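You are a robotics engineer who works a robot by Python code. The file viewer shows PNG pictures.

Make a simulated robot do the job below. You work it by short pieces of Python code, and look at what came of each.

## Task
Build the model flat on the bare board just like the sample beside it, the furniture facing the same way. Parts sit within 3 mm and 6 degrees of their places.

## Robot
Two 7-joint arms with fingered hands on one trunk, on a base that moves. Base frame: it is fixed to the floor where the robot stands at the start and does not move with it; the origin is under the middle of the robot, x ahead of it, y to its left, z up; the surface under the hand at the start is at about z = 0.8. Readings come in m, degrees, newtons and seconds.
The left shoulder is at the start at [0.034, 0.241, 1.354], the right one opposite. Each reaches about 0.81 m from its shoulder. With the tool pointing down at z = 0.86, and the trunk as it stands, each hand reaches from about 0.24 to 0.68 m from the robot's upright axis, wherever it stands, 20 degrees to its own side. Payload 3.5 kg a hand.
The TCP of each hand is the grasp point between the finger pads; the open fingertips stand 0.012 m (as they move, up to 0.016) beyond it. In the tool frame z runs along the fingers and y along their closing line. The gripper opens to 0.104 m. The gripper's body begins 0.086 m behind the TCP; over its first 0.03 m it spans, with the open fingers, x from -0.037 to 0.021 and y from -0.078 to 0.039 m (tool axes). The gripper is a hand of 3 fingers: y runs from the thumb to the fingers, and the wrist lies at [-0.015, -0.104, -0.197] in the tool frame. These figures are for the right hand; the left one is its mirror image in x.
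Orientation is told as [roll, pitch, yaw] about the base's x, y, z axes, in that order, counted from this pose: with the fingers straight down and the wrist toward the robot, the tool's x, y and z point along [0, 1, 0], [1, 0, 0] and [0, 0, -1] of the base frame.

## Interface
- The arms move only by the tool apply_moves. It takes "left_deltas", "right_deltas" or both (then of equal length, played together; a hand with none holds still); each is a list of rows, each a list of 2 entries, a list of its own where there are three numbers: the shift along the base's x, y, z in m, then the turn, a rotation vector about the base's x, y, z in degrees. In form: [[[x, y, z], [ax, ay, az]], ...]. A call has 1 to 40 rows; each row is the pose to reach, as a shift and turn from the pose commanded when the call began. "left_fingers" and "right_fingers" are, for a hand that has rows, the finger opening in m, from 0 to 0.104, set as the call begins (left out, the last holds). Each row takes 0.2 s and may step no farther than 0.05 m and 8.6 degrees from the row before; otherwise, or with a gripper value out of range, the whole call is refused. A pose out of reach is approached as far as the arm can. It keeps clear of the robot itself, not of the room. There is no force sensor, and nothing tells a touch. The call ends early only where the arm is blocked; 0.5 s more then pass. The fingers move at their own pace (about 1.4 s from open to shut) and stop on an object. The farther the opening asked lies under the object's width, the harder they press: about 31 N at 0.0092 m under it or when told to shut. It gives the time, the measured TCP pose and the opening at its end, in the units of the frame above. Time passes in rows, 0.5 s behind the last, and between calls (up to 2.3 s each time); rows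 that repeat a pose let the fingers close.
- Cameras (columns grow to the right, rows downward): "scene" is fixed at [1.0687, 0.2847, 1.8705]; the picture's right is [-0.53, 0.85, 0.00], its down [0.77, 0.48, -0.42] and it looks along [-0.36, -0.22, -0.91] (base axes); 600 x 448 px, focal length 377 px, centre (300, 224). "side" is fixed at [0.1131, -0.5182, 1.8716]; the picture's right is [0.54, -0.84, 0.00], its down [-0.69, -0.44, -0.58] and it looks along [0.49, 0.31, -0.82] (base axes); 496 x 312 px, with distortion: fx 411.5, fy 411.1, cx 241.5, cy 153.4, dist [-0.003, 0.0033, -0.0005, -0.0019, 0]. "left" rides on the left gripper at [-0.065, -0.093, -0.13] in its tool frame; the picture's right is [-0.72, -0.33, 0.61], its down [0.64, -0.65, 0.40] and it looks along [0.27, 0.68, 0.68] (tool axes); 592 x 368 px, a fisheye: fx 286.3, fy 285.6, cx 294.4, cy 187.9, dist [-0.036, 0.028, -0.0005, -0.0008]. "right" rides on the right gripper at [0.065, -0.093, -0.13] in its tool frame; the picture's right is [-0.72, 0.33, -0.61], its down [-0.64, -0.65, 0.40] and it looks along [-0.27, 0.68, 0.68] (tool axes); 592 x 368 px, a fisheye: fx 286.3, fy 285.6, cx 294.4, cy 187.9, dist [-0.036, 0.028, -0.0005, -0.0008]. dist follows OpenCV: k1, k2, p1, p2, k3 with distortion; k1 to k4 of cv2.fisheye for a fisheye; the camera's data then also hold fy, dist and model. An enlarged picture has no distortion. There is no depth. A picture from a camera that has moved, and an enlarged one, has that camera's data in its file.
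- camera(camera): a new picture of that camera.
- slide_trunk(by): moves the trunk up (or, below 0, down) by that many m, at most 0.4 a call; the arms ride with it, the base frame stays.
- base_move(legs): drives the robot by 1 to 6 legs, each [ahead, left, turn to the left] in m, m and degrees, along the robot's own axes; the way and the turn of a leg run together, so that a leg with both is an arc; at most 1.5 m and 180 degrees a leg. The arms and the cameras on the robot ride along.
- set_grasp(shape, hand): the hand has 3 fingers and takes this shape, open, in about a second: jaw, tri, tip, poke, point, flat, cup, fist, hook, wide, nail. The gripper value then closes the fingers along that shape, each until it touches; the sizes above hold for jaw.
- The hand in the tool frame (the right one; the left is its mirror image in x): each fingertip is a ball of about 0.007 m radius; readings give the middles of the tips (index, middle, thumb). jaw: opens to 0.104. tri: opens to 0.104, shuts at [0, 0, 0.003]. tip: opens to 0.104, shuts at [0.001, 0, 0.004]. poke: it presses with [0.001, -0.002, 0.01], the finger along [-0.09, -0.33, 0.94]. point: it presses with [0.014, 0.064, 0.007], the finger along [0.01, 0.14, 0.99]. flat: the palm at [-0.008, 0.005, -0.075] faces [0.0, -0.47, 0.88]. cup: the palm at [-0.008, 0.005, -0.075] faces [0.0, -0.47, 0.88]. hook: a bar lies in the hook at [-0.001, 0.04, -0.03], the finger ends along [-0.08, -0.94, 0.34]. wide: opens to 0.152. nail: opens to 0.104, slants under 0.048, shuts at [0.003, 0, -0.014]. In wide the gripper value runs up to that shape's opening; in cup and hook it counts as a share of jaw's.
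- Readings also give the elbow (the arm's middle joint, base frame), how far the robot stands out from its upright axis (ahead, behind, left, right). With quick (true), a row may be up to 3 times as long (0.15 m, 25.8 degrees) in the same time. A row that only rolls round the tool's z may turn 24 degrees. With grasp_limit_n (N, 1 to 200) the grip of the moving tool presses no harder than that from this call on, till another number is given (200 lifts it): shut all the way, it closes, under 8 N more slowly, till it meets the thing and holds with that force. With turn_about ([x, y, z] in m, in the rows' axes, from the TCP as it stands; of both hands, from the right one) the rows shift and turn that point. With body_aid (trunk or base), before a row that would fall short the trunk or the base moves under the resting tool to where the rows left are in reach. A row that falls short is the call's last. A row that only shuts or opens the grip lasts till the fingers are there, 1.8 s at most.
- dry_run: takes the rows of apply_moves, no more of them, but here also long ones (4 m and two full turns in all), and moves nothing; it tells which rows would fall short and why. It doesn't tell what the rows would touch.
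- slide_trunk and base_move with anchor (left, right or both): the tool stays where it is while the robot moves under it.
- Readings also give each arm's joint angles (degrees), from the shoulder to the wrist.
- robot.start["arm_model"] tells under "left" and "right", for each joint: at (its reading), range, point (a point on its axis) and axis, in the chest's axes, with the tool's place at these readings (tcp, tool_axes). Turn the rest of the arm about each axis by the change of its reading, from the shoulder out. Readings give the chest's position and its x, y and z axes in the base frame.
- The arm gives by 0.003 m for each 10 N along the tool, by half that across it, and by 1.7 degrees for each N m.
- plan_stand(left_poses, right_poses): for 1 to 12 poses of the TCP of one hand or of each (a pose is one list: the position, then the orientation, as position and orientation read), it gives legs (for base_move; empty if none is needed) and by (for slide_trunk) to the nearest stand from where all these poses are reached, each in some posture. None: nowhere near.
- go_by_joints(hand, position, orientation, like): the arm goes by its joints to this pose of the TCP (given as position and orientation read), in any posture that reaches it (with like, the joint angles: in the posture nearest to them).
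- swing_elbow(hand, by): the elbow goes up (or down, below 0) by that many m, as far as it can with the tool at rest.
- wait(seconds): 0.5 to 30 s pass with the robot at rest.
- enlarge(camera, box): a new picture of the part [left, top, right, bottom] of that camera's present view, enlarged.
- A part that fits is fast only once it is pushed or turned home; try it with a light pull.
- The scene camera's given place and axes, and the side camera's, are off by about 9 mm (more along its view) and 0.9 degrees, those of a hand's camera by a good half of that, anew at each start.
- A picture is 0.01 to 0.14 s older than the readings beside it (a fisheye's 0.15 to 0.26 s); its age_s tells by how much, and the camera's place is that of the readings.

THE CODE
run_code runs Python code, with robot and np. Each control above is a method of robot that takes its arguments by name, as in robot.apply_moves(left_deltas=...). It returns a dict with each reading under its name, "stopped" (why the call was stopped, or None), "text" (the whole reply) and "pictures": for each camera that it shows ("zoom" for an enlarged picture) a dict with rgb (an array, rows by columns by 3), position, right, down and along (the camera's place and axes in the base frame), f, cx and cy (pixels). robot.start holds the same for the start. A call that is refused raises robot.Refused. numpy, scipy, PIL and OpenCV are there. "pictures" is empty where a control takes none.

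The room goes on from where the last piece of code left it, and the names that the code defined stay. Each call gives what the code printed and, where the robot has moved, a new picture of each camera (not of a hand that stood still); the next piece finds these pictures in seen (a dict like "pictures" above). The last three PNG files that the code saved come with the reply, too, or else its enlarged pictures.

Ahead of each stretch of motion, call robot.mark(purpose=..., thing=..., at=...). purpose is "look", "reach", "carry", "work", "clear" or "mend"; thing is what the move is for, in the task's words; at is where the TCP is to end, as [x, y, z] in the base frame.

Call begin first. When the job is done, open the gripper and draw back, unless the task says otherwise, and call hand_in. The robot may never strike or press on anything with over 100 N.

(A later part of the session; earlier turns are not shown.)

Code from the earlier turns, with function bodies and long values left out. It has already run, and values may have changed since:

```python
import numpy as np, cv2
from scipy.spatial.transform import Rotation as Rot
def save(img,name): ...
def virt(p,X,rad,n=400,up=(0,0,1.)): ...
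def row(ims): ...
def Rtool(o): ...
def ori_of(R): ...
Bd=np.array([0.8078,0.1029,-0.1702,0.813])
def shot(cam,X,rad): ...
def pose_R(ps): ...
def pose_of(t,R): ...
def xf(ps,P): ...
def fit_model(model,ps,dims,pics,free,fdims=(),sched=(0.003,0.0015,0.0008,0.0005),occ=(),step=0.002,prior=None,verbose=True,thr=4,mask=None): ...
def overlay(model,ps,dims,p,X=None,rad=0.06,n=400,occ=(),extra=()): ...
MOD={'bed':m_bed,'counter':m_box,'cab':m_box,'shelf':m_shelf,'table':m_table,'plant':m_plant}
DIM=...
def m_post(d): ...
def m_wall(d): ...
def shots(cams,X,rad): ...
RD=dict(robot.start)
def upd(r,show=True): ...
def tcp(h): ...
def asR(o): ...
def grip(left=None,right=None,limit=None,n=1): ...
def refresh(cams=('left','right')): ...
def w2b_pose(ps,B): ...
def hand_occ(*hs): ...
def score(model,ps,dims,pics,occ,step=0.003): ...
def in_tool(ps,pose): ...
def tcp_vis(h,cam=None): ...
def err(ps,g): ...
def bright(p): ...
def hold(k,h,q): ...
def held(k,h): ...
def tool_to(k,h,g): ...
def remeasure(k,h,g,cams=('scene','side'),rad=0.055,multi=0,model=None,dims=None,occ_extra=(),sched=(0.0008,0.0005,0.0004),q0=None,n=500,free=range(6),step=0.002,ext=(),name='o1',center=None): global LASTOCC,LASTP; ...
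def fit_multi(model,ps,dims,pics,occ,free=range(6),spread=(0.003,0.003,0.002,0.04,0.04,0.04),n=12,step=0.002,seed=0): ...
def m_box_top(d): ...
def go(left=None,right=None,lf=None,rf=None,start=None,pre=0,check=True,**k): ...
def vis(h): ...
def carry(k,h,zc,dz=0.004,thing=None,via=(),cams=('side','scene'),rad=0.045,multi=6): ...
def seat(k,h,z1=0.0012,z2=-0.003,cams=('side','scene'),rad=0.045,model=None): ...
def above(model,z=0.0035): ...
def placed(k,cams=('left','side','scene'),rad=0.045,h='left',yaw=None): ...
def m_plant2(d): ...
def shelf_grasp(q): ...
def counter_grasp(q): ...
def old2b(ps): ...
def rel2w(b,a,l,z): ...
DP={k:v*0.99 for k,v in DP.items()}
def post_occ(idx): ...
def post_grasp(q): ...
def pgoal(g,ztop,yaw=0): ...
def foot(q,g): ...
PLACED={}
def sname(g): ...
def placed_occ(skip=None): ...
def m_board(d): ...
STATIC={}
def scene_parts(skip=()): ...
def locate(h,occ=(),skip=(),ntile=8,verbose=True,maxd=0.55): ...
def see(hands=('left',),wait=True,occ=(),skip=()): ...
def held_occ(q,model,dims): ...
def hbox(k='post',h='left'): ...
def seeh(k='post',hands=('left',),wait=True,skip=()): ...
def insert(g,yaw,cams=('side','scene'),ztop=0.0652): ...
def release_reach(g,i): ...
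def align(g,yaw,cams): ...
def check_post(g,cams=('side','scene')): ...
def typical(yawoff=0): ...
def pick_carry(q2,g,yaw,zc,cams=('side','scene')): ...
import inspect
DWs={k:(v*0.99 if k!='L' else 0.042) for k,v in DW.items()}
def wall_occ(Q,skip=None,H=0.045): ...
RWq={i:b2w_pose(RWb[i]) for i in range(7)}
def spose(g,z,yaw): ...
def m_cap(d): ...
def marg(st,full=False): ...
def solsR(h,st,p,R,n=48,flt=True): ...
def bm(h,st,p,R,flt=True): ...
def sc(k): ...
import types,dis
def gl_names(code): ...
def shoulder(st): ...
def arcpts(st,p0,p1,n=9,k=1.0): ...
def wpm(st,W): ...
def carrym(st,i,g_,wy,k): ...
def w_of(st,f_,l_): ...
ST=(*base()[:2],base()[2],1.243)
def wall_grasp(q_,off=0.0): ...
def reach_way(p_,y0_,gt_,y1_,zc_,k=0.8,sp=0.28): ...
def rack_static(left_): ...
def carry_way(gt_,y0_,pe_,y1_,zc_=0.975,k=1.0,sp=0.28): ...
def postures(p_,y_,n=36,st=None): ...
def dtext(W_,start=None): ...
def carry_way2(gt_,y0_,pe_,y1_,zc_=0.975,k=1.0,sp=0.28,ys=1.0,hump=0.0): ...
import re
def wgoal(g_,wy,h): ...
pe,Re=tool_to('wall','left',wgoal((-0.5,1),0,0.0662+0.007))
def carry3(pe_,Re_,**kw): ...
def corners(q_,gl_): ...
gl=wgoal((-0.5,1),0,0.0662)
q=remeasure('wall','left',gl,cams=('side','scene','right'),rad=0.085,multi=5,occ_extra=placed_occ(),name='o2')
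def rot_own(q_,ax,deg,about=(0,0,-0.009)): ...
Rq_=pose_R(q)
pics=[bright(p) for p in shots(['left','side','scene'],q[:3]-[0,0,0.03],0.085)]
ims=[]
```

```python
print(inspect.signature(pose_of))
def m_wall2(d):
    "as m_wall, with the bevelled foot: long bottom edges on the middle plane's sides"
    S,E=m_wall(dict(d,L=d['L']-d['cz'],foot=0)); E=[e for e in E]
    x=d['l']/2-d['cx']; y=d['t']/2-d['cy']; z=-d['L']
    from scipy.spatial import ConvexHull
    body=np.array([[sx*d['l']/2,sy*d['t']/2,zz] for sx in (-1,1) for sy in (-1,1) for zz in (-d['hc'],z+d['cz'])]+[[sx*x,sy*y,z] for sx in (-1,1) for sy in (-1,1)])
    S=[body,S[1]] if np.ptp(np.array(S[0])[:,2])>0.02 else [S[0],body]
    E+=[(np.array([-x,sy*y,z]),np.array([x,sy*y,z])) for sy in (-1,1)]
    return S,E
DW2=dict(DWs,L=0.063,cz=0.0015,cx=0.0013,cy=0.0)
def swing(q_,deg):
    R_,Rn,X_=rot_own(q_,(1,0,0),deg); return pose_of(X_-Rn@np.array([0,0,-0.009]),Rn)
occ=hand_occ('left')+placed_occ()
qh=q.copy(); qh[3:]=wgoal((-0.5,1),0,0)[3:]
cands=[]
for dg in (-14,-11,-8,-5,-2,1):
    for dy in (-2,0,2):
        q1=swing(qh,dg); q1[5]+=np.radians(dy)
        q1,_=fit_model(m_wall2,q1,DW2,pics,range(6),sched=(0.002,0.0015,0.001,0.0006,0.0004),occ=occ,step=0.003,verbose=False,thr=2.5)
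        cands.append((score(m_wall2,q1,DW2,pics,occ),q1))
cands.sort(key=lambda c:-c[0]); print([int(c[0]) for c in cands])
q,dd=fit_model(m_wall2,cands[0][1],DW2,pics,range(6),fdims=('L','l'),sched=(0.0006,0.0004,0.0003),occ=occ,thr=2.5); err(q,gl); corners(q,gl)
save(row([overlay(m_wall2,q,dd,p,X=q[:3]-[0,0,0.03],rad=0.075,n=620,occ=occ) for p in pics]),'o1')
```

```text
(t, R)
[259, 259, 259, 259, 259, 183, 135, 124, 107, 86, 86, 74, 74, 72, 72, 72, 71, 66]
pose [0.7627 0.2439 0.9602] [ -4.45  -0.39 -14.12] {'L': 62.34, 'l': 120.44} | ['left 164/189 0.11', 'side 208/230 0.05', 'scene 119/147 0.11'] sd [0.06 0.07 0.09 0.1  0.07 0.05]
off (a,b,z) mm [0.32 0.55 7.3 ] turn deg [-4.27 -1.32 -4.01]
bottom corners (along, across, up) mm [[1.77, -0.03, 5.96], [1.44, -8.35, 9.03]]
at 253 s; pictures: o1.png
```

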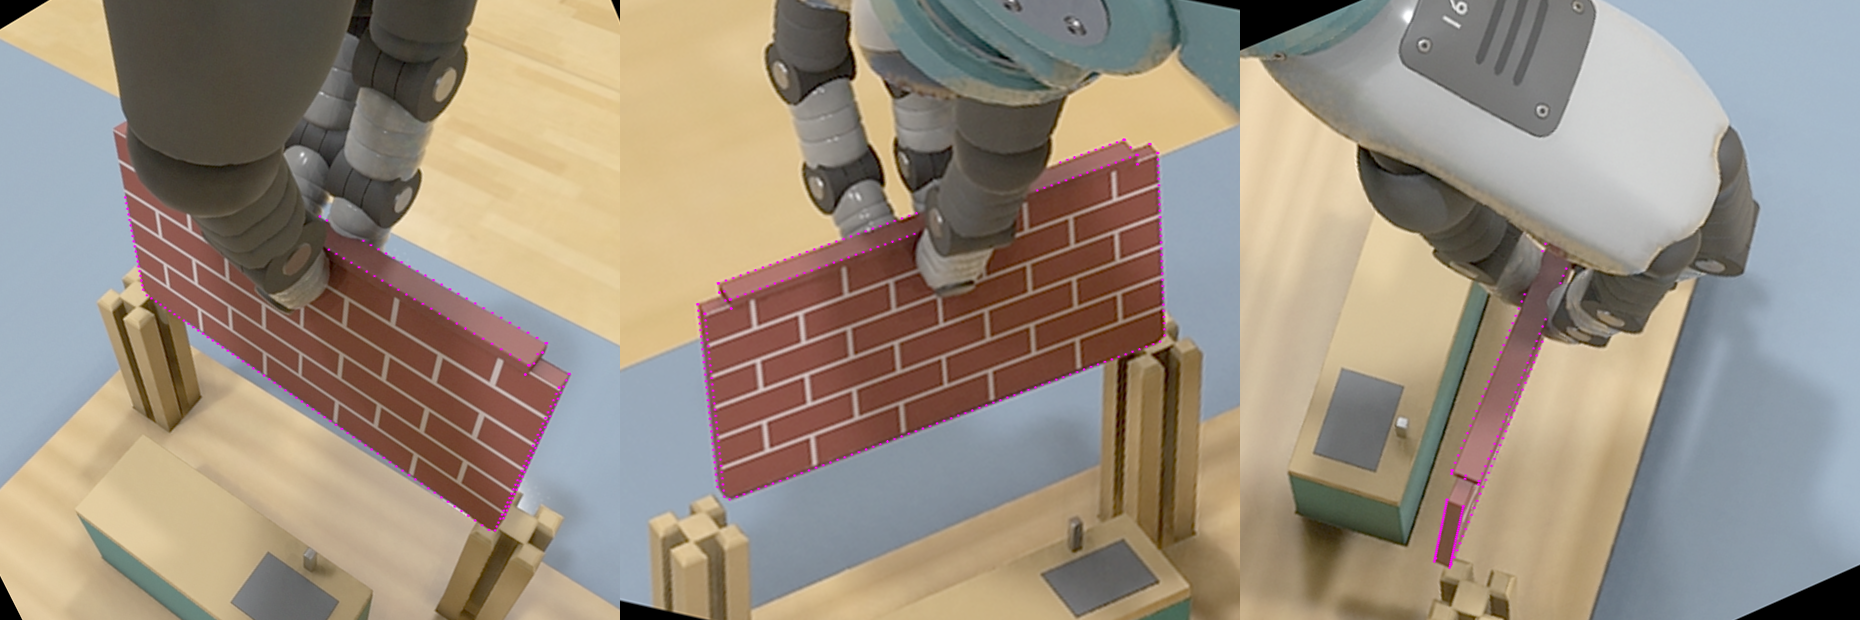

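```python
q,dd=fit_model(m_wall2,q,dict(DW2,cy=0.0008),pics,range(6),fdims=('cy','l'),sched=(0.0006,0.0004,0.0003),occ=occ,thr=2.5); corners(q,gl)
DW2=dict(DW2,cy=float(np.clip(dd['cy'],0,0.0015))); MOD['wall']=m_wall2; DIM['wall']=DW2
hold('wall','left',q); WTYP=in_tool(q,tcp_vis('left')); print(WTYP)
def wmeas(gl_,cams=('side','scene'),extra=(),name='o2',L=None,swings=(0,),q0=None):
    seeh('wall'); q0_=held('wall','left') if q0 is None else q0
    pics_=[bright(p) for p in shots(('left',)+tuple(cams),q0_[:3]-[0,0,0.03],0.085)]
    occ_=hand_occ('left','right')+placed_occ()+wall_occ(WPL,H=0.063)+list(extra); C_=[]
    for dg in swings:
        for sch in ((0.0008,0.0005,0.0004),(0.002,0.0012,0.0007,0.0004)):
          for dy in ((0,) if len(swings)==1 else (-1.5,0,1.5)):
            q1=swing(q0_,dg); q1[5]+=np.radians(dy)
            q1,_=fit_model(m_wall2,q1,DW2,pics_,range(6),sched=sch,occ=occ_,step=0.003,verbose=False,thr=2.5); C_.append((score(m_wall2,q1,DW2,pics_,occ_),q1))
    C_.sort(key=lambda c:-c[0]); print('scores',[int(c[0]) for c in C_][:8])
    q1,_=fit_model(m_wall2,C_[0][1],DW2,pics_,range(6),sched=(0.0004,0.0003),occ=occ_,thr=2.5)
    print('moved in hand',end=' '); err(q1,q0_); hold('wall','left',q1); err(q1,gl_); cn=corners(q1,gl_)
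    save(row([overlay(m_wall2,q1,DW2,p,X=q1[:3]-[0,0,0.035],rad=0.08,n=560,occ=occ_) for p in pics_]),name)
    return q1,cn
WPL={}
g=(-0.5,1)
W_=[(*tool_to('wall','left',wgoal(g,0,0.0662+0.003)),0.015)]
robot.mark(purpose='carry',thing='brick wall',at=W_[-1][0].tolist())
go(W_,start=vis('left'))
q,cn=wmeas(wgoal(g,0,0.0662))
```

```text
pose [0.7627 0.2439 0.9602] [ -4.46  -0.36 -14.11] {'cy': 0.57, 'l': 120.44} | ['left 164/192 0.06', 'side 210/233 0.05', 'scene 101/117 0.11'] sd [0.06 0.07 0.09 0.13 0.08 0.05]
bottom corners (along, across, up) mm [[1.75, -0.08, 6.02], [1.42, -8.36, 9.03]]
(array([ 0.0007,  0.0001, -0.0064]), array([[-0.9975, -0.0708,  0.0065],
       [-0.0699,  0.9934,  0.0909],
       [-0.0129,  0.0902, -0.9958]]))
4 rows
t 254.9 stopped None base [1.2718, -0.1648, 130.0]
  left [0.7628, 0.243, 0.9497] [0.0, -5.2, 84.0] gap 0.0 q [68.5, 24.5, -57.9, 63.0, 72.3, -54.9, -19.8]
  right [1.1712, 0.3133, 0.9997] [0.1, 0.2, -150.3] gap 0.0542 q [69.6, 63.6, -66.2, 108.0, 103.4, -65.0, -42.5]
left located: scores [714, 714, 713, 713, 665, 353, 137] shift mm [ 1.78 -0.32  1.13] deg [0.03 0.02 0.06]
scores [274, 274]
pose [0.7627 0.2432 0.9562] [ 0.22  1.   -9.42] {} | ['left 165/191 0.05', 'side 206/216 0.06', 'scene 101/117 0.08'] sd [0.05 0.05 0.07 0.06 0.07 0.04]
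moved in hand off (a,b,z) mm [ 0.54 -0.04  0.24] turn deg [0.09 1.38 0.84]
off (a,b,z) mm [ 0.44 -0.17  3.37] turn deg [0.04 1.03 0.69]
bottom corners (along, across, up) mm [[-0.67, -0.86, 4.46], [-0.7, 0.6, 2.3]]
at 255 s; pictures: scene, left, side, o2.png
```

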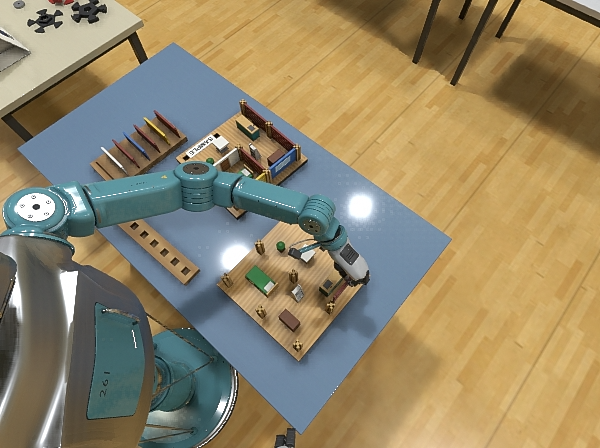

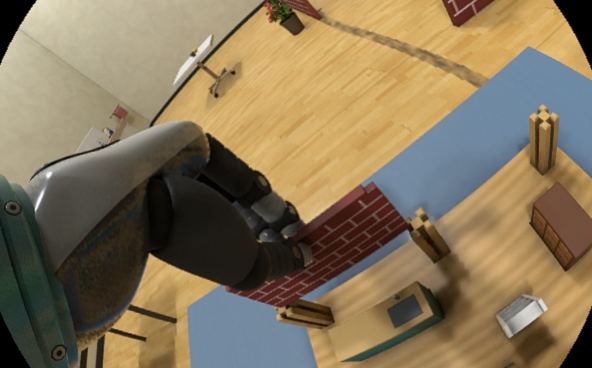

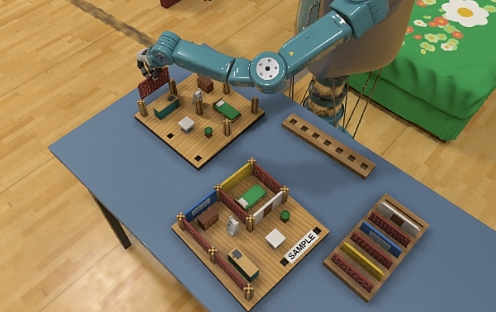

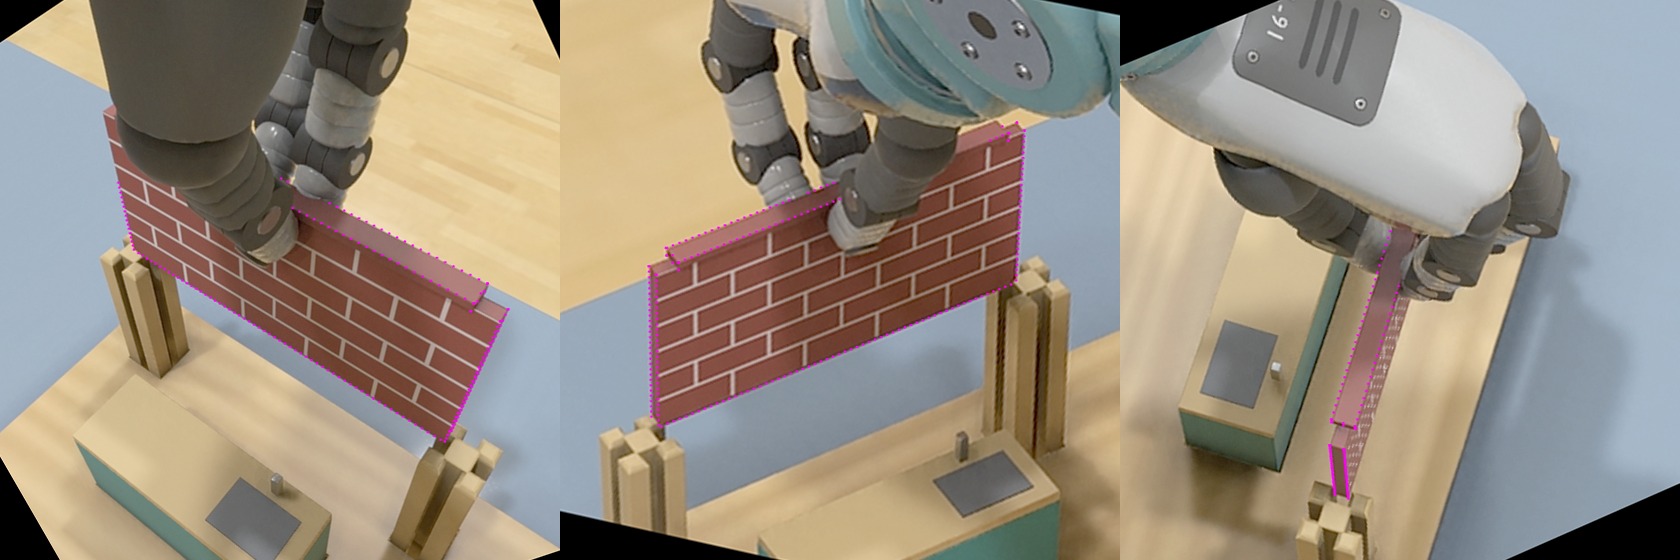

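```python
W_=[(*tool_to('wall','left',wgoal(g,0,0.0662+0.0015)),0.010),(*tool_to('wall','left',wgoal(g,0,0.0662-0.005)),0.014)]
robot.mark(purpose='work',thing='brick wall',at=tool_to('wall','left',wgoal(g,0,0))[0].tolist())
go(W_,start=vis('left'))
q,cn=wmeas(wgoal(g,0,0.0662))
```

```text
4 rows
t 256.4 stopped None base [1.2718, -0.1648, 130.0]
  left [0.7631, 0.2449, 0.9412] [-0.8, -5.1, 83.3] gap 0.0001 q [67.9, 23.7, -57.5, 60.8, 73.6, -54.6, -22.2]
  right [1.1711, 0.3134, 0.9996] [0.1, 0.2, -150.3] gap 0.0542 q [69.6, 63.6, -66.2, 108.0, 103.4, -65.0, -42.5]
left located: scores [530, 530, 530, 529, 528, 521, 473] shift mm [-0.01 -0.09  0.54] deg [-0.06  0.15  0.07]
scores [261, 261]
pose [0.7622 0.2436 0.9471] [ -0.78  -1.73 -10.55] {} | ['left 161/186 0.04', 'side 184/205 0.04', 'scene 94/113 0.09'] sd [0.05 0.06 0.07 0.06 0.07 0.05]
moved in hand off (a,b,z) mm [-0.3   0.16 -0.34] turn deg [-0.44 -2.18 -0.62]
off (a,b,z) mm [-0.08  0.19 -5.75] turn deg [-0.45 -1.85 -0.43]
bottom corners (along, across, up) mm [[1.98, 0.14, -7.65], [1.91, -0.76, -3.77]]
at 257 s; pictures: scene, left, side, o2.png
```

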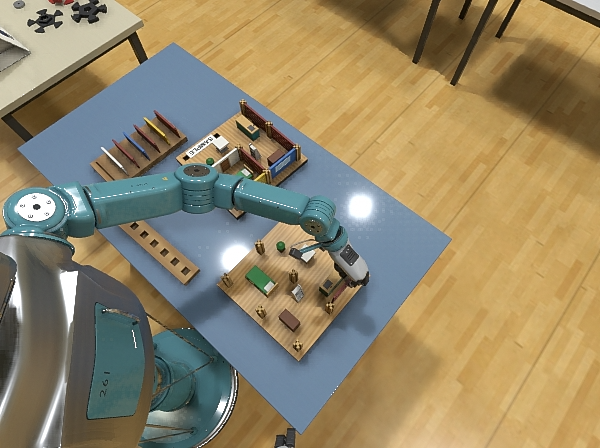

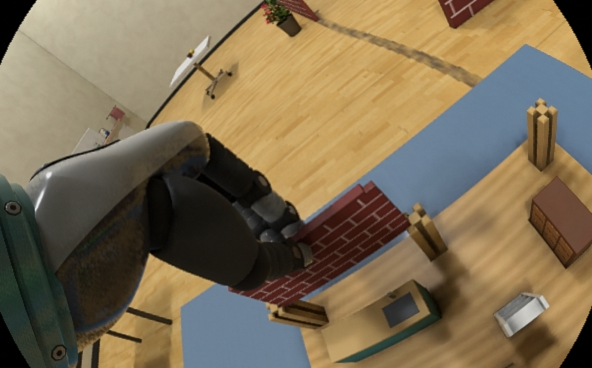

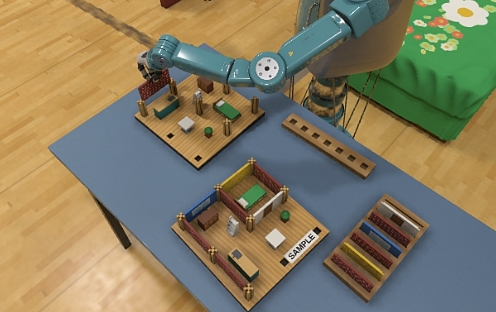

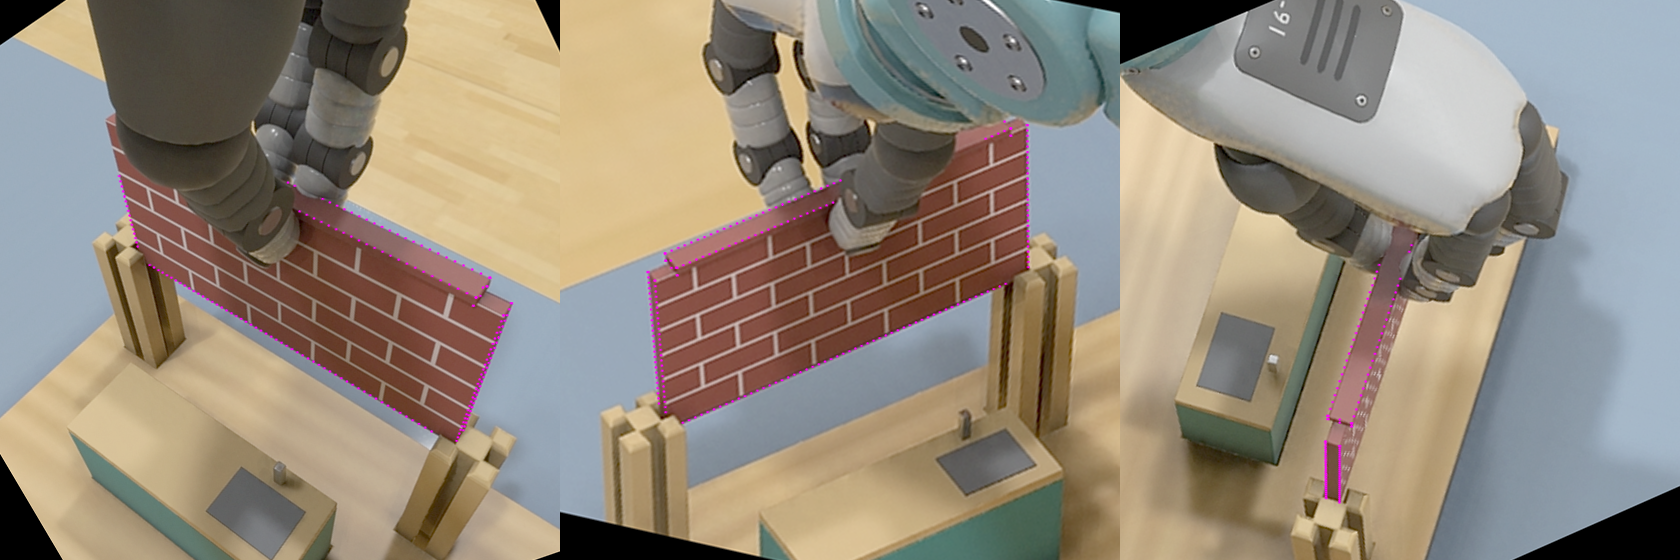

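```python
def post_now(g_,cams=('left','side','scene'),extra=(),show=None):
    q0_=PLACED[g_]; pics_=[bright(p) for p in shots(cams,q0_[:3]-[0,0,0.03],0.045)]; occ_=hand_occ('left','right')+placed_occ(g_)+wall_occ(WPL,H=0.063)+list(extra)
    qq=fit_multi(m_post,q0_,dict(DP,L=0.063),pics_,occ_,n=4,spread=(0.001,0.001,0.0003,0.01,0.01,0.01)); print('post',g_,end=' '); err(qq,pgoal(g_,0.0662))
    return qq,[overlay(m_post,qq,dict(DP,L=0.063),p,X=qq[:3]-[0,0,0.025],rad=0.04,n=450,occ=occ_) for p in pics_]
ex_=wall_occ({0:q},H=0.063)
ims=[row(post_now(g_,extra=ex_)[1]) for g_ in [(0,1),(-1,1)]]
save(np.concatenate(ims,0),'o1')
```

```text
scores [428, 427, 426, 426, 426, 426, 426, 162]
pose [0.8273 0.2313 0.89  ] [ 0.47  0.72 -9.96] {} | ['left 211/219 0.03', 'side 254/270 0.07', 'scene 298/318 0.07'] sd [0.04 0.04 0.1  0.08 0.08 0.17]
post (0, 1) off (a,b,z) mm [ 1.31 -0.42  0.08] turn deg [0.34 0.79 0.19]
scores [310, 310, 310, 310, 310, 310, 240, 203]
pose [0.6983 0.2549 0.8898] [ -0.01  -0.02 -10.56] {} | ['left 246/254 0.04', 'side 290/300 0.05', 'scene 0/2 -1.00'] sd [0.05 0.05 0.1  0.08 0.07 0.21]
post (-1, 1) off (a,b,z) mm [ 0.15  0.02 -0.05] turn deg [-0.01 -0.03 -0.41]
at 257 s; pictures: o1.png
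```

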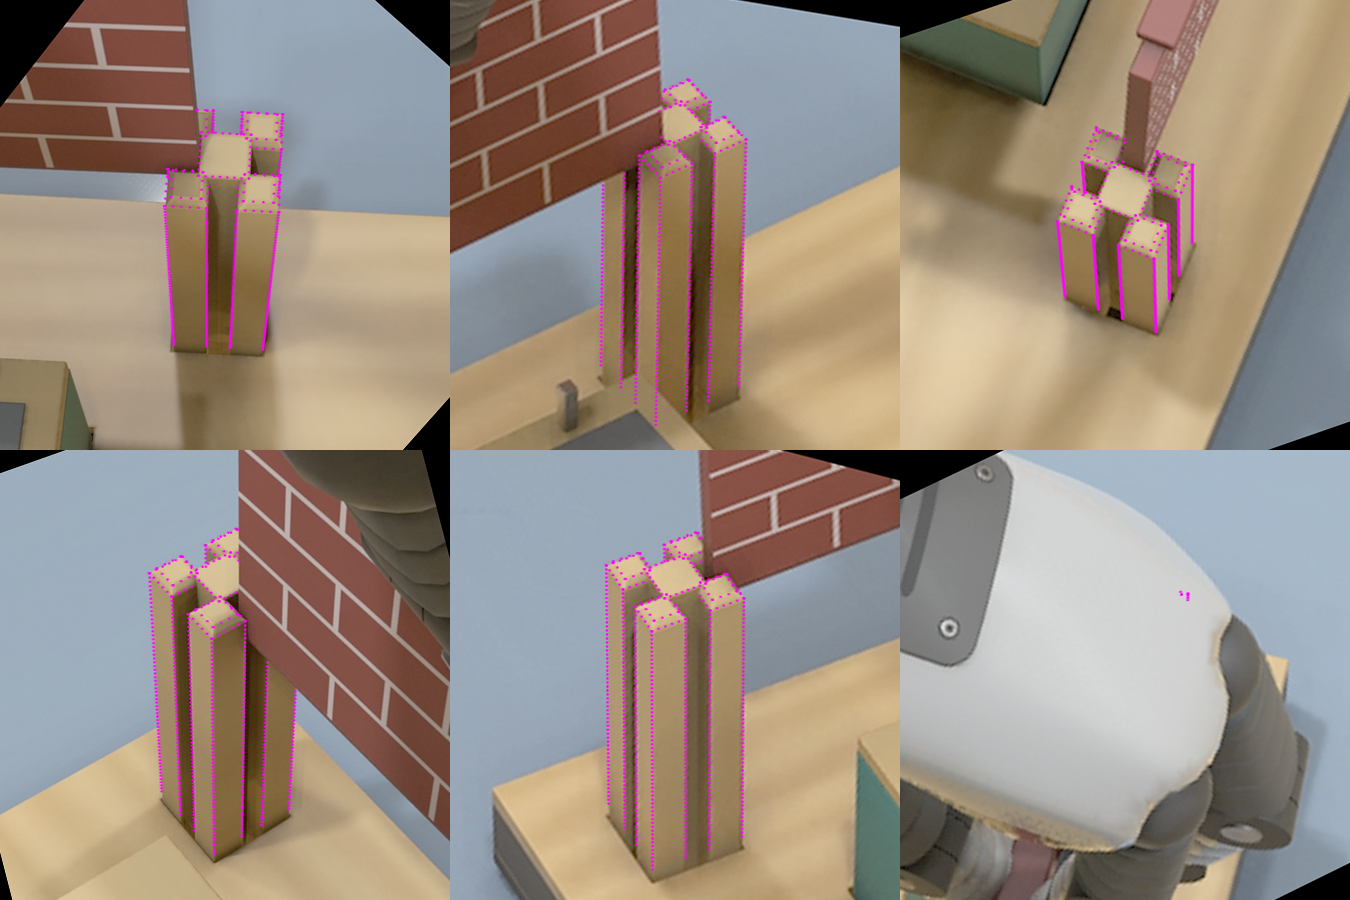

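```python
W_=[(*tool_to('wall','left',wgoal(g,0,0.057)),0.015),(*tool_to('wall','left',wgoal(g,0,0.035)),0.035)]
go(W_,start=vis('left'))
q,cn=wmeas(wgoal(g,0,0.035))
```

```text
5 rows
t 258.2 stopped None base [1.2718, -0.1648, 130.0]
  left [0.7621, 0.2444, 0.9162] [1.2, -5.5, 83.5] gap 0.0001 q [65.3, 23.5, -58.1, 60.7, 71.2, -50.7, -22.8]
  right [1.1711, 0.3133, 0.9997] [0.1, 0.2, -150.3] gap 0.0542 q [69.6, 63.6, -66.2, 108.0, 103.4, -65.0, -42.5]
left located: scores [491, 491, 491, 491, 491, 491, 486] shift mm [ 0.57 -0.49  1.1 ] deg [ 0.05 -0.02 -0.07]
scores [187, 186]
pose [0.7623 0.243  0.9223] [ 0.71  1.08 -8.87] {} | ['left 110/147 0.14', 'side 158/168 0.04', 'scene 64/86 0.10'] sd [0.08 0.09 0.12 0.07 0.12 0.09]
moved in hand off (a,b,z) mm [ 0.43 -0.38  0.23] turn deg [0.47 1.08 1.38]
off (a,b,z) mm [ 0.1  -0.36  0.65] turn deg [0.52 1.19 1.24]
bottom corners (along, across, up) mm [[-1.18, -1.12, 1.91], [-1.23, 1.51, -0.57]]
at 259 s; pictures: scene, left, side, o2.png
```

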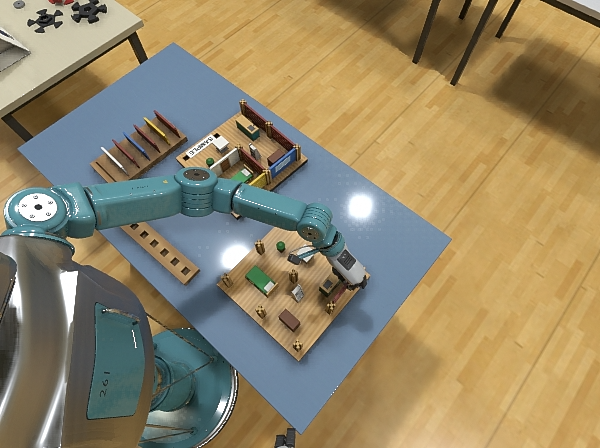

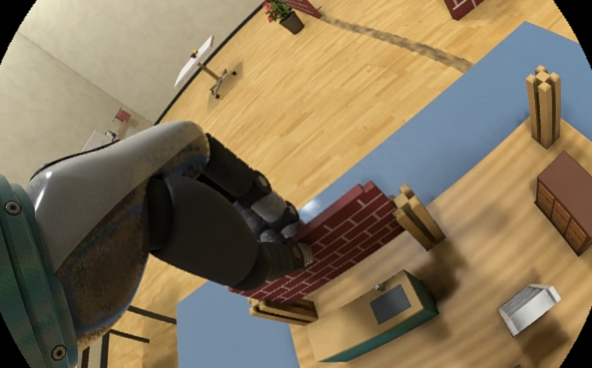

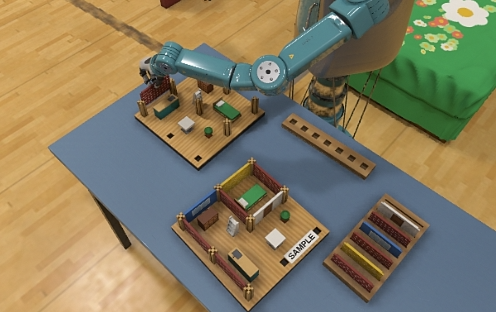

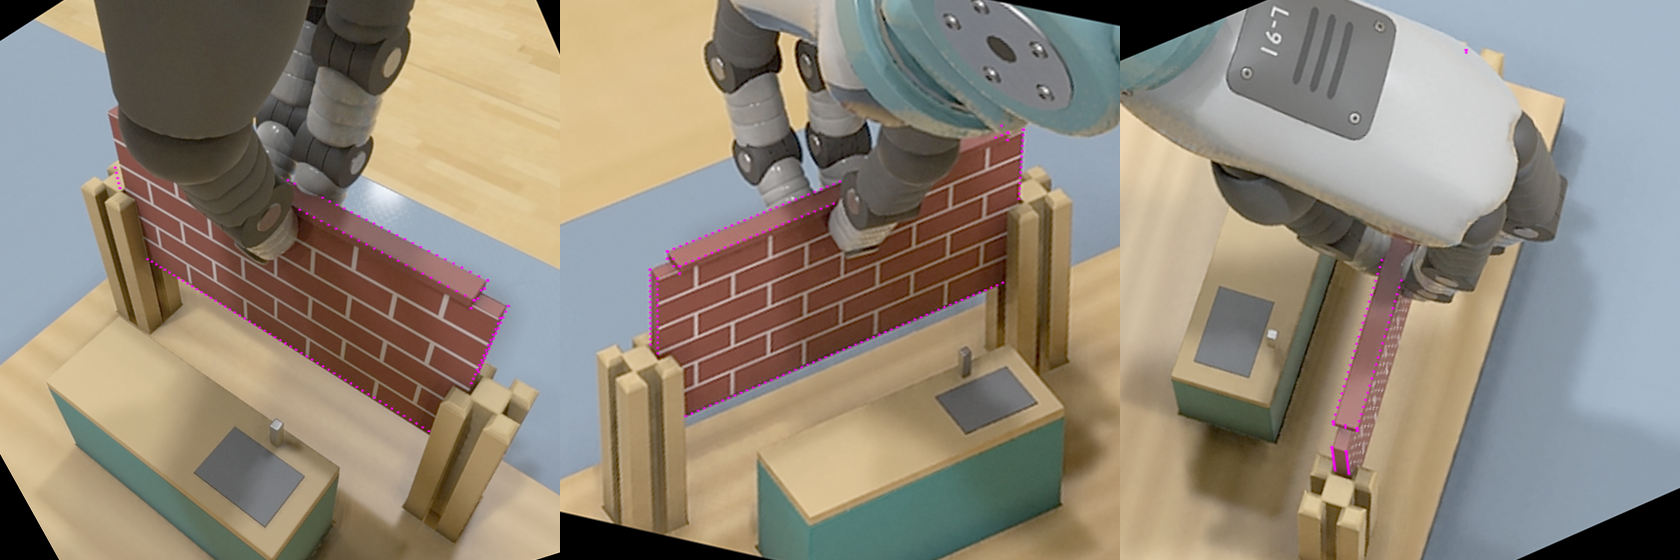

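```python
def halfway(q_,gl_,f=0.5):
    "take only a share f of the measured turn as real, the wall wobbles in the pinch"
    Rm=Rot.from_matrix(pose_R(q_)@pose_R(gl_).T).as_rotvec(); Rn=Rot.from_rotvec(Rm*f).as_matrix()@pose_R(gl_)
    X_=xf(q_,[0,0,-0.009]); return pose_of(X_-Rn@np.array([0,0,-0.009]),Rn)
hold('wall','left',halfway(q,wgoal(g,0,0.035),0.4))
W_=[(*tool_to('wall','left',wgoal(g,0,0.008)),0.045),(*tool_to('wall','left',wgoal(g,0,-0.002)),0.025)]
go(W_,start=vis('left'))
q0_=wgoal(g,0,0.0)
q,cn=wmeas(wgoal(g,0,0.0),q0=q0_)
```

```text
6 rows
t 260.2 stopped None base [1.2718, -0.1648, 130.0]
  left [0.7619, 0.2437, 0.88] [0.6, -5.7, 83.0] gap 0.0001 q [62.9, 20.6, -57.2, 53.9, 73.5, -47.6, -29.8]
  right [1.1714, 0.3131, 0.9999] [0.1, 0.2, -150.3] gap 0.0542 q [69.6, 63.6, -66.2, 108.0, 103.4, -65.0, -42.5]
left located: scores [485, 485, 485, 485, 485, 485, 485] shift mm [ 0.04 -0.76  1.39] deg [-0.09  0.03  0.03]
scores [127, 123]
pose [0.7628 0.2439 0.8865] [-0.04  0.01 -9.55] {} | ['left 101/113 0.05', 'side 66/112 0.05', 'scene 42/56 0.12'] sd [0.11 0.11 0.13 0.1  0.22 0.18]
moved in hand off (a,b,z) mm [ 0.4   0.58 -0.2 ] turn deg [-0.04 -0.    0.56]
off (a,b,z) mm [ 0.4   0.58 -0.2 ] turn deg [-0.04 -0.    0.56]
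bottom corners (along, across, up) mm [[0.41, -0.06, -0.2], [0.4, 1.12, -0.2]]
at 261 s; pictures: scene, left, side, o2.png
```

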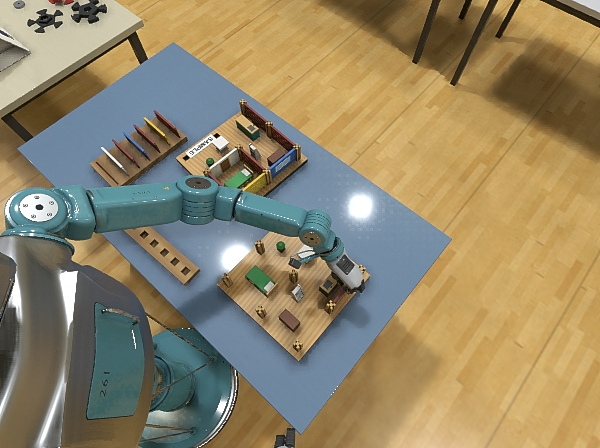

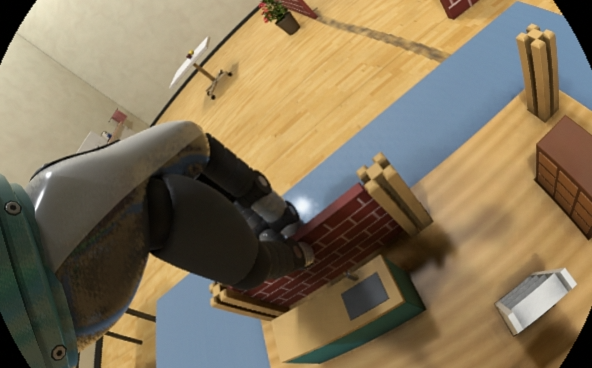

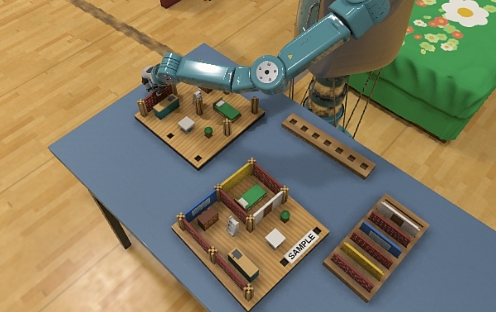

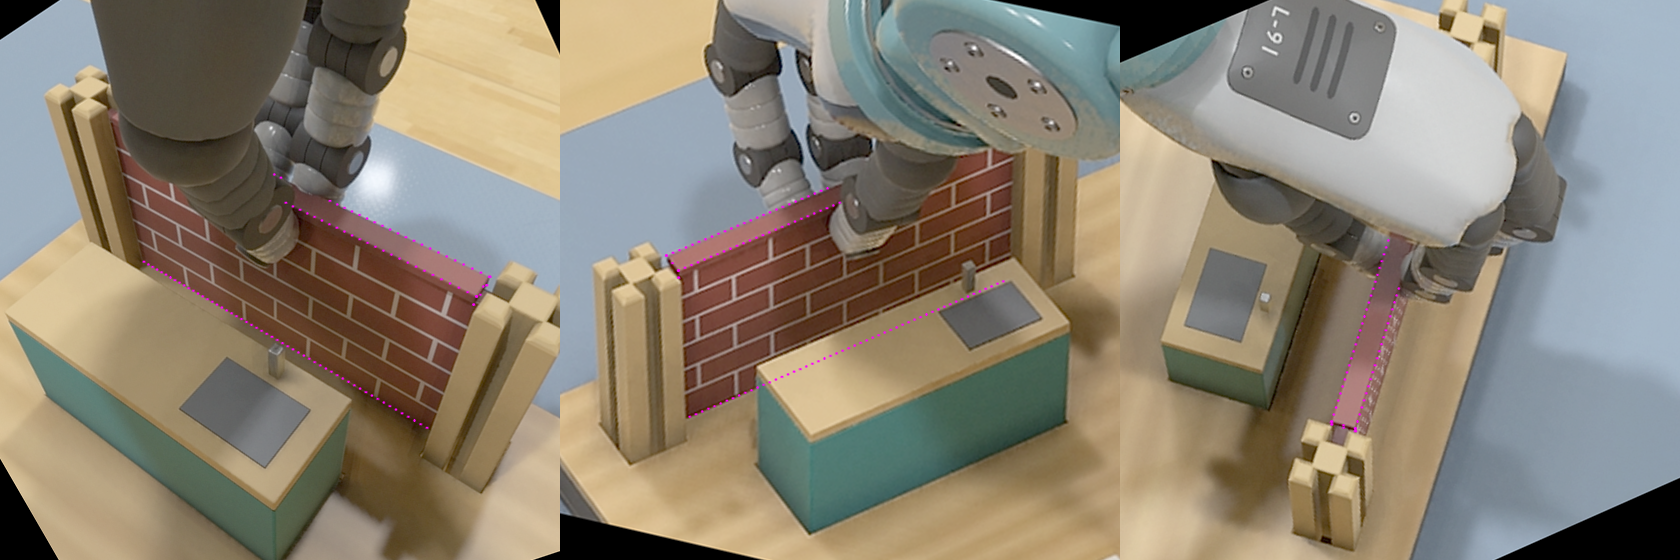

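```python
def back_way(i,k=0.8,ys=1.0,zc_=0.94,sp=0.28,off=0.0):
    p_,R_=tcp_vis('left'); gt_,y1_=wall_grasp(RWq[i],off); y0_=ori_of(R_)[2]%360
    P_,T_=arcpts(ST,p_,gt_,n=8,k=k)
    W_=[(np.r_[p_[:2],0.925],R_,0.13,0.018)]
    W_+=[(np.r_[x,zc_],y0_+(y1_-y0_)*min(1,t_*1.08)**ys,sp,0.03) for x,t_ in zip(P_[1:-1],T_[1:-1])]
    d_=P_[-2]-P_[-1]; d_/=np.linalg.norm(d_)
    W_+=[(np.r_[P_[-1]+0.02*d_,0.915],y1_,sp*0.8,0.012),(gt_+[0,0,0.026],y1_,0.08)]
    return W_
def coarse_rows(W_):
    p_,R_=tcp_vis('left'); return [[(np.array(w[0])-p_).tolist(),Rot.from_matrix(asR(w[1])@R_.T).as_rotvec(degrees=True).tolist()] for w in W_]
def dcoarse(W_):
    tx=robot.dry_run(left_deltas=coarse_rows(W_))['text'].split('\n')[0]; m_=re.search(r'\(row.*?[;(]',tx[1:])
    return 'ok' if 'every row' in tx else (m_.group(0)[1:-1] if m_ else tx[:60])
def typ_tool(gl_):
    "tool pose that puts a wall, held in the usual way, at gl_"
    out=[]
    for fl in (0,np.pi):
        Rw=pose_R(gl_+[0,0,0,0,0,fl]); Rt=Rw@WTYP[1].T; out.append((gl_[:3]-Rt@WTYP[0],Rt))
    return min(out,key=lambda o:abs((ori_of(o[1])[2]-125+180)%360-180))
def test_loop(i,g_,wy):
    gt_,y1_=wall_grasp(RWq[i]); pe_,Re_=typ_tool(wgoal(g_,wy,0.0662+0.007)); print(pe_,ori_of(Re_))
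    for kb,ysb in [(0.5,1),(0.8,1),(1.0,1),(0.8,0.5),(0.8,2)]:
        Wb=back_way(i,k=kb,ys=ysb)+[(gt_,y1_,0.1)]
        print(kb,ysb,dcoarse(Wb),[dcoarse(Wb+carry_way2(gt_,y1_,pe_,ori_of(Re_)[2]%360,k=k,ys=ys)+[(pe_-[0,0,0.074],Re_,0.1)]) for k,ys in [(0.5,1),(0.8,1),(1,1),(0.7,2.5)]])
test_loop(5,(0,-0.5),90)
```

```text
[0.7914 0.0406 0.9535] [  0.3747  -5.2125 173.7952]
0.5 1 ok ['ok', 'ok', 'ok', 'ok']
0.8 1 ok ['ok', 'ok', 'ok', 'ok']
1.0 1 ok ['ok', 'ok', 'ok', 'ok']
0.8 0.5 ok ['ok', 'ok', 'ok', 'ok']
0.8 2 ok ['ok', 'ok', 'ok', 'ok']
at 261 s; pictures: scene, side
```

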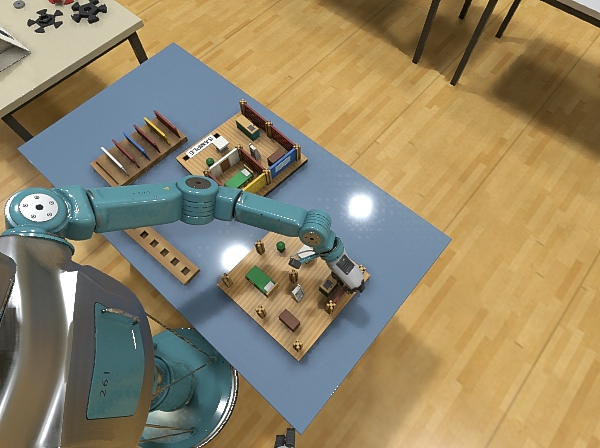

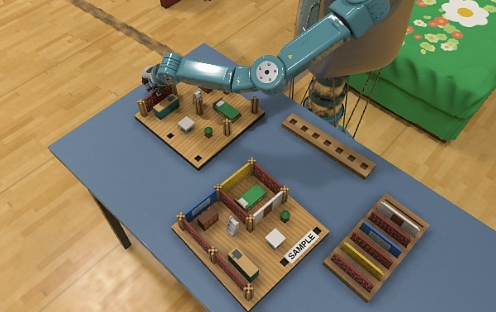

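```python
def wall_grasp(q_,off=0.0):
    q2=q_.copy(); q2[3:5]=0; p_,R_=typ_tool(q2); return p_+off*R_[:,0],R_
def back_way(i,k=0.7,ys=1.0,zc_=0.94,sp=0.28,off=0.0):
    p_,R_=tcp_vis('left'); gt_,R1_=wall_grasp(RWq[i],off); o0=ori_of(R_); o1=ori_of(R1_); o0[2]%=360; o1[2]%=360
    P_,T_=arcpts(ST,p_,gt_,n=8,k=k)
    W_=[(np.r_[p_[:2],0.925],R_,0.13,0.018)]
    W_+=[(np.r_[x,zc_],Rtool(o0+(o1-o0)*min(1,t_*1.08)**ys),sp,0.03) for x,t_ in zip(P_[1:-1],T_[1:-1])]
    d_=P_[-2]-P_[-1]; d_/=np.linalg.norm(d_)
    W_+=[(np.r_[P_[-1]+0.02*d_,0.915],R1_,sp*0.8,0.012),(gt_+[0,0,0.028],R1_,0.08)]
    return W_
def check_wall(g_,wy,cams=('side','scene','right')):
    gl_=pgoal(g_,0.063,wy); pics_=[bright(p) for p in shots(cams,gl_[:3]-[0,0,0.02],0.085)]
    occ_=hand_occ('left','right')+placed_occ()+wall_occ(WPL,g_,H=0.063)
    qq=fit_multi(m_cap,gl_,DWs,pics_,occ_,n=3,free=[0,1,2,5],spread=(0.0007,0.0007,0.0003,0,0,0.005)); print('wall',g_,end=' '); err(qq,gl_); WPL[g_]=qq
    STATIC[('wall',g_)]=(m_wall2,DW2,w2b_pose(qq,Bd))
    return [overlay(m_wall2,qq,DW2,p,X=qq[:3]-[0,0,0.03],rad=0.085,n=450,occ=occ_) for p in pics_]
def ends(g_): return [(int(np.floor(g_[0])),int(np.floor(g_[1]))),(int(np.ceil(g_[0])),int(np.ceil(g_[1])))]
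def re_post(g_,cams=('side','scene','right')):
    qq,im=post_now(g_,cams=cams); PLACED[g_]=qq; STATIC[g_]=(m_post,DP|{'L':0.064},w2b_pose(qq,Bd)); return im
def next_wall(g_,wy,i,name,k=0.7,ys=1.0,off=0.0):
    WPL[g_]=pgoal(g_,0.063,wy)
    robot.mark(purpose='clear',thing='wall',at=np.r_[tcp('left')[0][:2],0.925].tolist())
    grip(left=0.018)
    gt_,R1_=wall_grasp(RWq[i],off)
    robot.mark(purpose='reach',thing=name,at=gt_.tolist())
    go(back_way(i,k=k,ys=ys,off=off),start=vis('left'))
    upd(robot.wait(seconds=0.5),False); rack_static(range(i+1)); refresh(('left','right')); locate('right',verbose=False)
    im=check_wall(g_,wy); [re_post(e) for e in ends(g_)]
    locate('left',verbose=False); print('hover off',((tcp_vis('left')[0]-gt_)*1000).round(1),'reading',((tcp('left')[0]-gt_)*1000).round(1))
    save(row(im+[overlay(m_wall,RWq[i],DWs,bright(shot('left',RWq[i][:3],0.085)),rad=0.085,n=450,occ=hand_occ('left'))]),'o2')
print(wall_grasp(RWq[5])[0],ori_of(wall_grasp(RWq[5])[1]))
next_wall((-0.5,1),0,5,'white wall with the door')
```

```text
[ 0.7729 -0.5919  0.8633] [  0.3747  -5.2125 171.9371]
t 262.1 stopped None base [1.2718, -0.1648, 130.0]
  left [0.7629, 0.2438, 0.877] [0.5, -5.4, 83.0] gap 0.0161 q [62.8, 20.5, -57.3, 53.7, 73.5, -47.5, -29.9]
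  right [1.1711, 0.3133, 0.9997] [0.1, 0.2, -150.3] gap 0.0542 q [69.6, 63.6, -66.2, 108.0, 103.4, -65.0, -42.5]
26 rows
t 267.6 stopped None base [1.2718, -0.1648, 130.0]
  left [0.7726, -0.5921, 0.8885] [0.3, -4.7, 172.0] gap 0.0162 q [77.4, 144.9, -132.3, 100.4, 37.3, 10.1, 52.4]
  right [1.1712, 0.3133, 0.9997] [0.1, 0.2, -150.3] gap 0.0542 q [69.6, 63.6, -66.3, 108.0, 103.4, -65.0, -42.5]
right located: scores [542, 532, 529, 529, 210, 206, 203] shift mm [-0.01  0.39 -0.36] deg [ 0.02 -0.18 -0.09]
scores [141, 141, 140, 135, 117, 114]
pose [0.7624 0.2433 0.887 ] [ 0.    0.   -9.62] {} | ['side 113/118 0.03', 'scene 115/119 0.03', 'right 0/0 -1.00'] sd [0.18 0.04 0.06 0.05]
wall (-0.5, 1) off (a,b,z) mm [ 0.3  -0.09  0.36] turn deg [0.   0.   0.53]
scores [318, 317, 317, 317, 317, 316, 316, 251]
pose [0.6982 0.2548 0.8899] [  0.02  -0.04 -10.29] {} | ['side 301/306 0.07', 'scene 273/293 0.07', 'right 0/0 -1.00'] sd [0.04 0.04 0.09 0.09 0.11 0.2 ]
post (-1, 1) off (a,b,z) mm [ 0.08 -0.12  0.01] turn deg [ 0.02 -0.04 -0.14]
scores [325, 325, 325, 325, 325, 325, 325, 228]
pose [0.8263 0.2323 0.8899] [  0.05  -0.16 -10.4 ] {} | ['side 244/252 0.04', 'scene 316/326 0.05', 'right 9/38 0.19'] sd [0.05 0.04 0.09 0.09 0.13 0.17]
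post (0, 1) off (a,b,z) mm [0.1  0.3  0.04] turn deg [ 0.08 -0.15 -0.25]
left located: scores [283, 283, 283, 283, 283, 276, 248] shift mm [ 0.   -0.57  0.65] deg [-0.08  0.06  0.09]
hover off [-0.6  0.4 25.5] reading [-0.6 -0.2 25.5]
at 268 s; pictures: scene, left, side, o2.png
```

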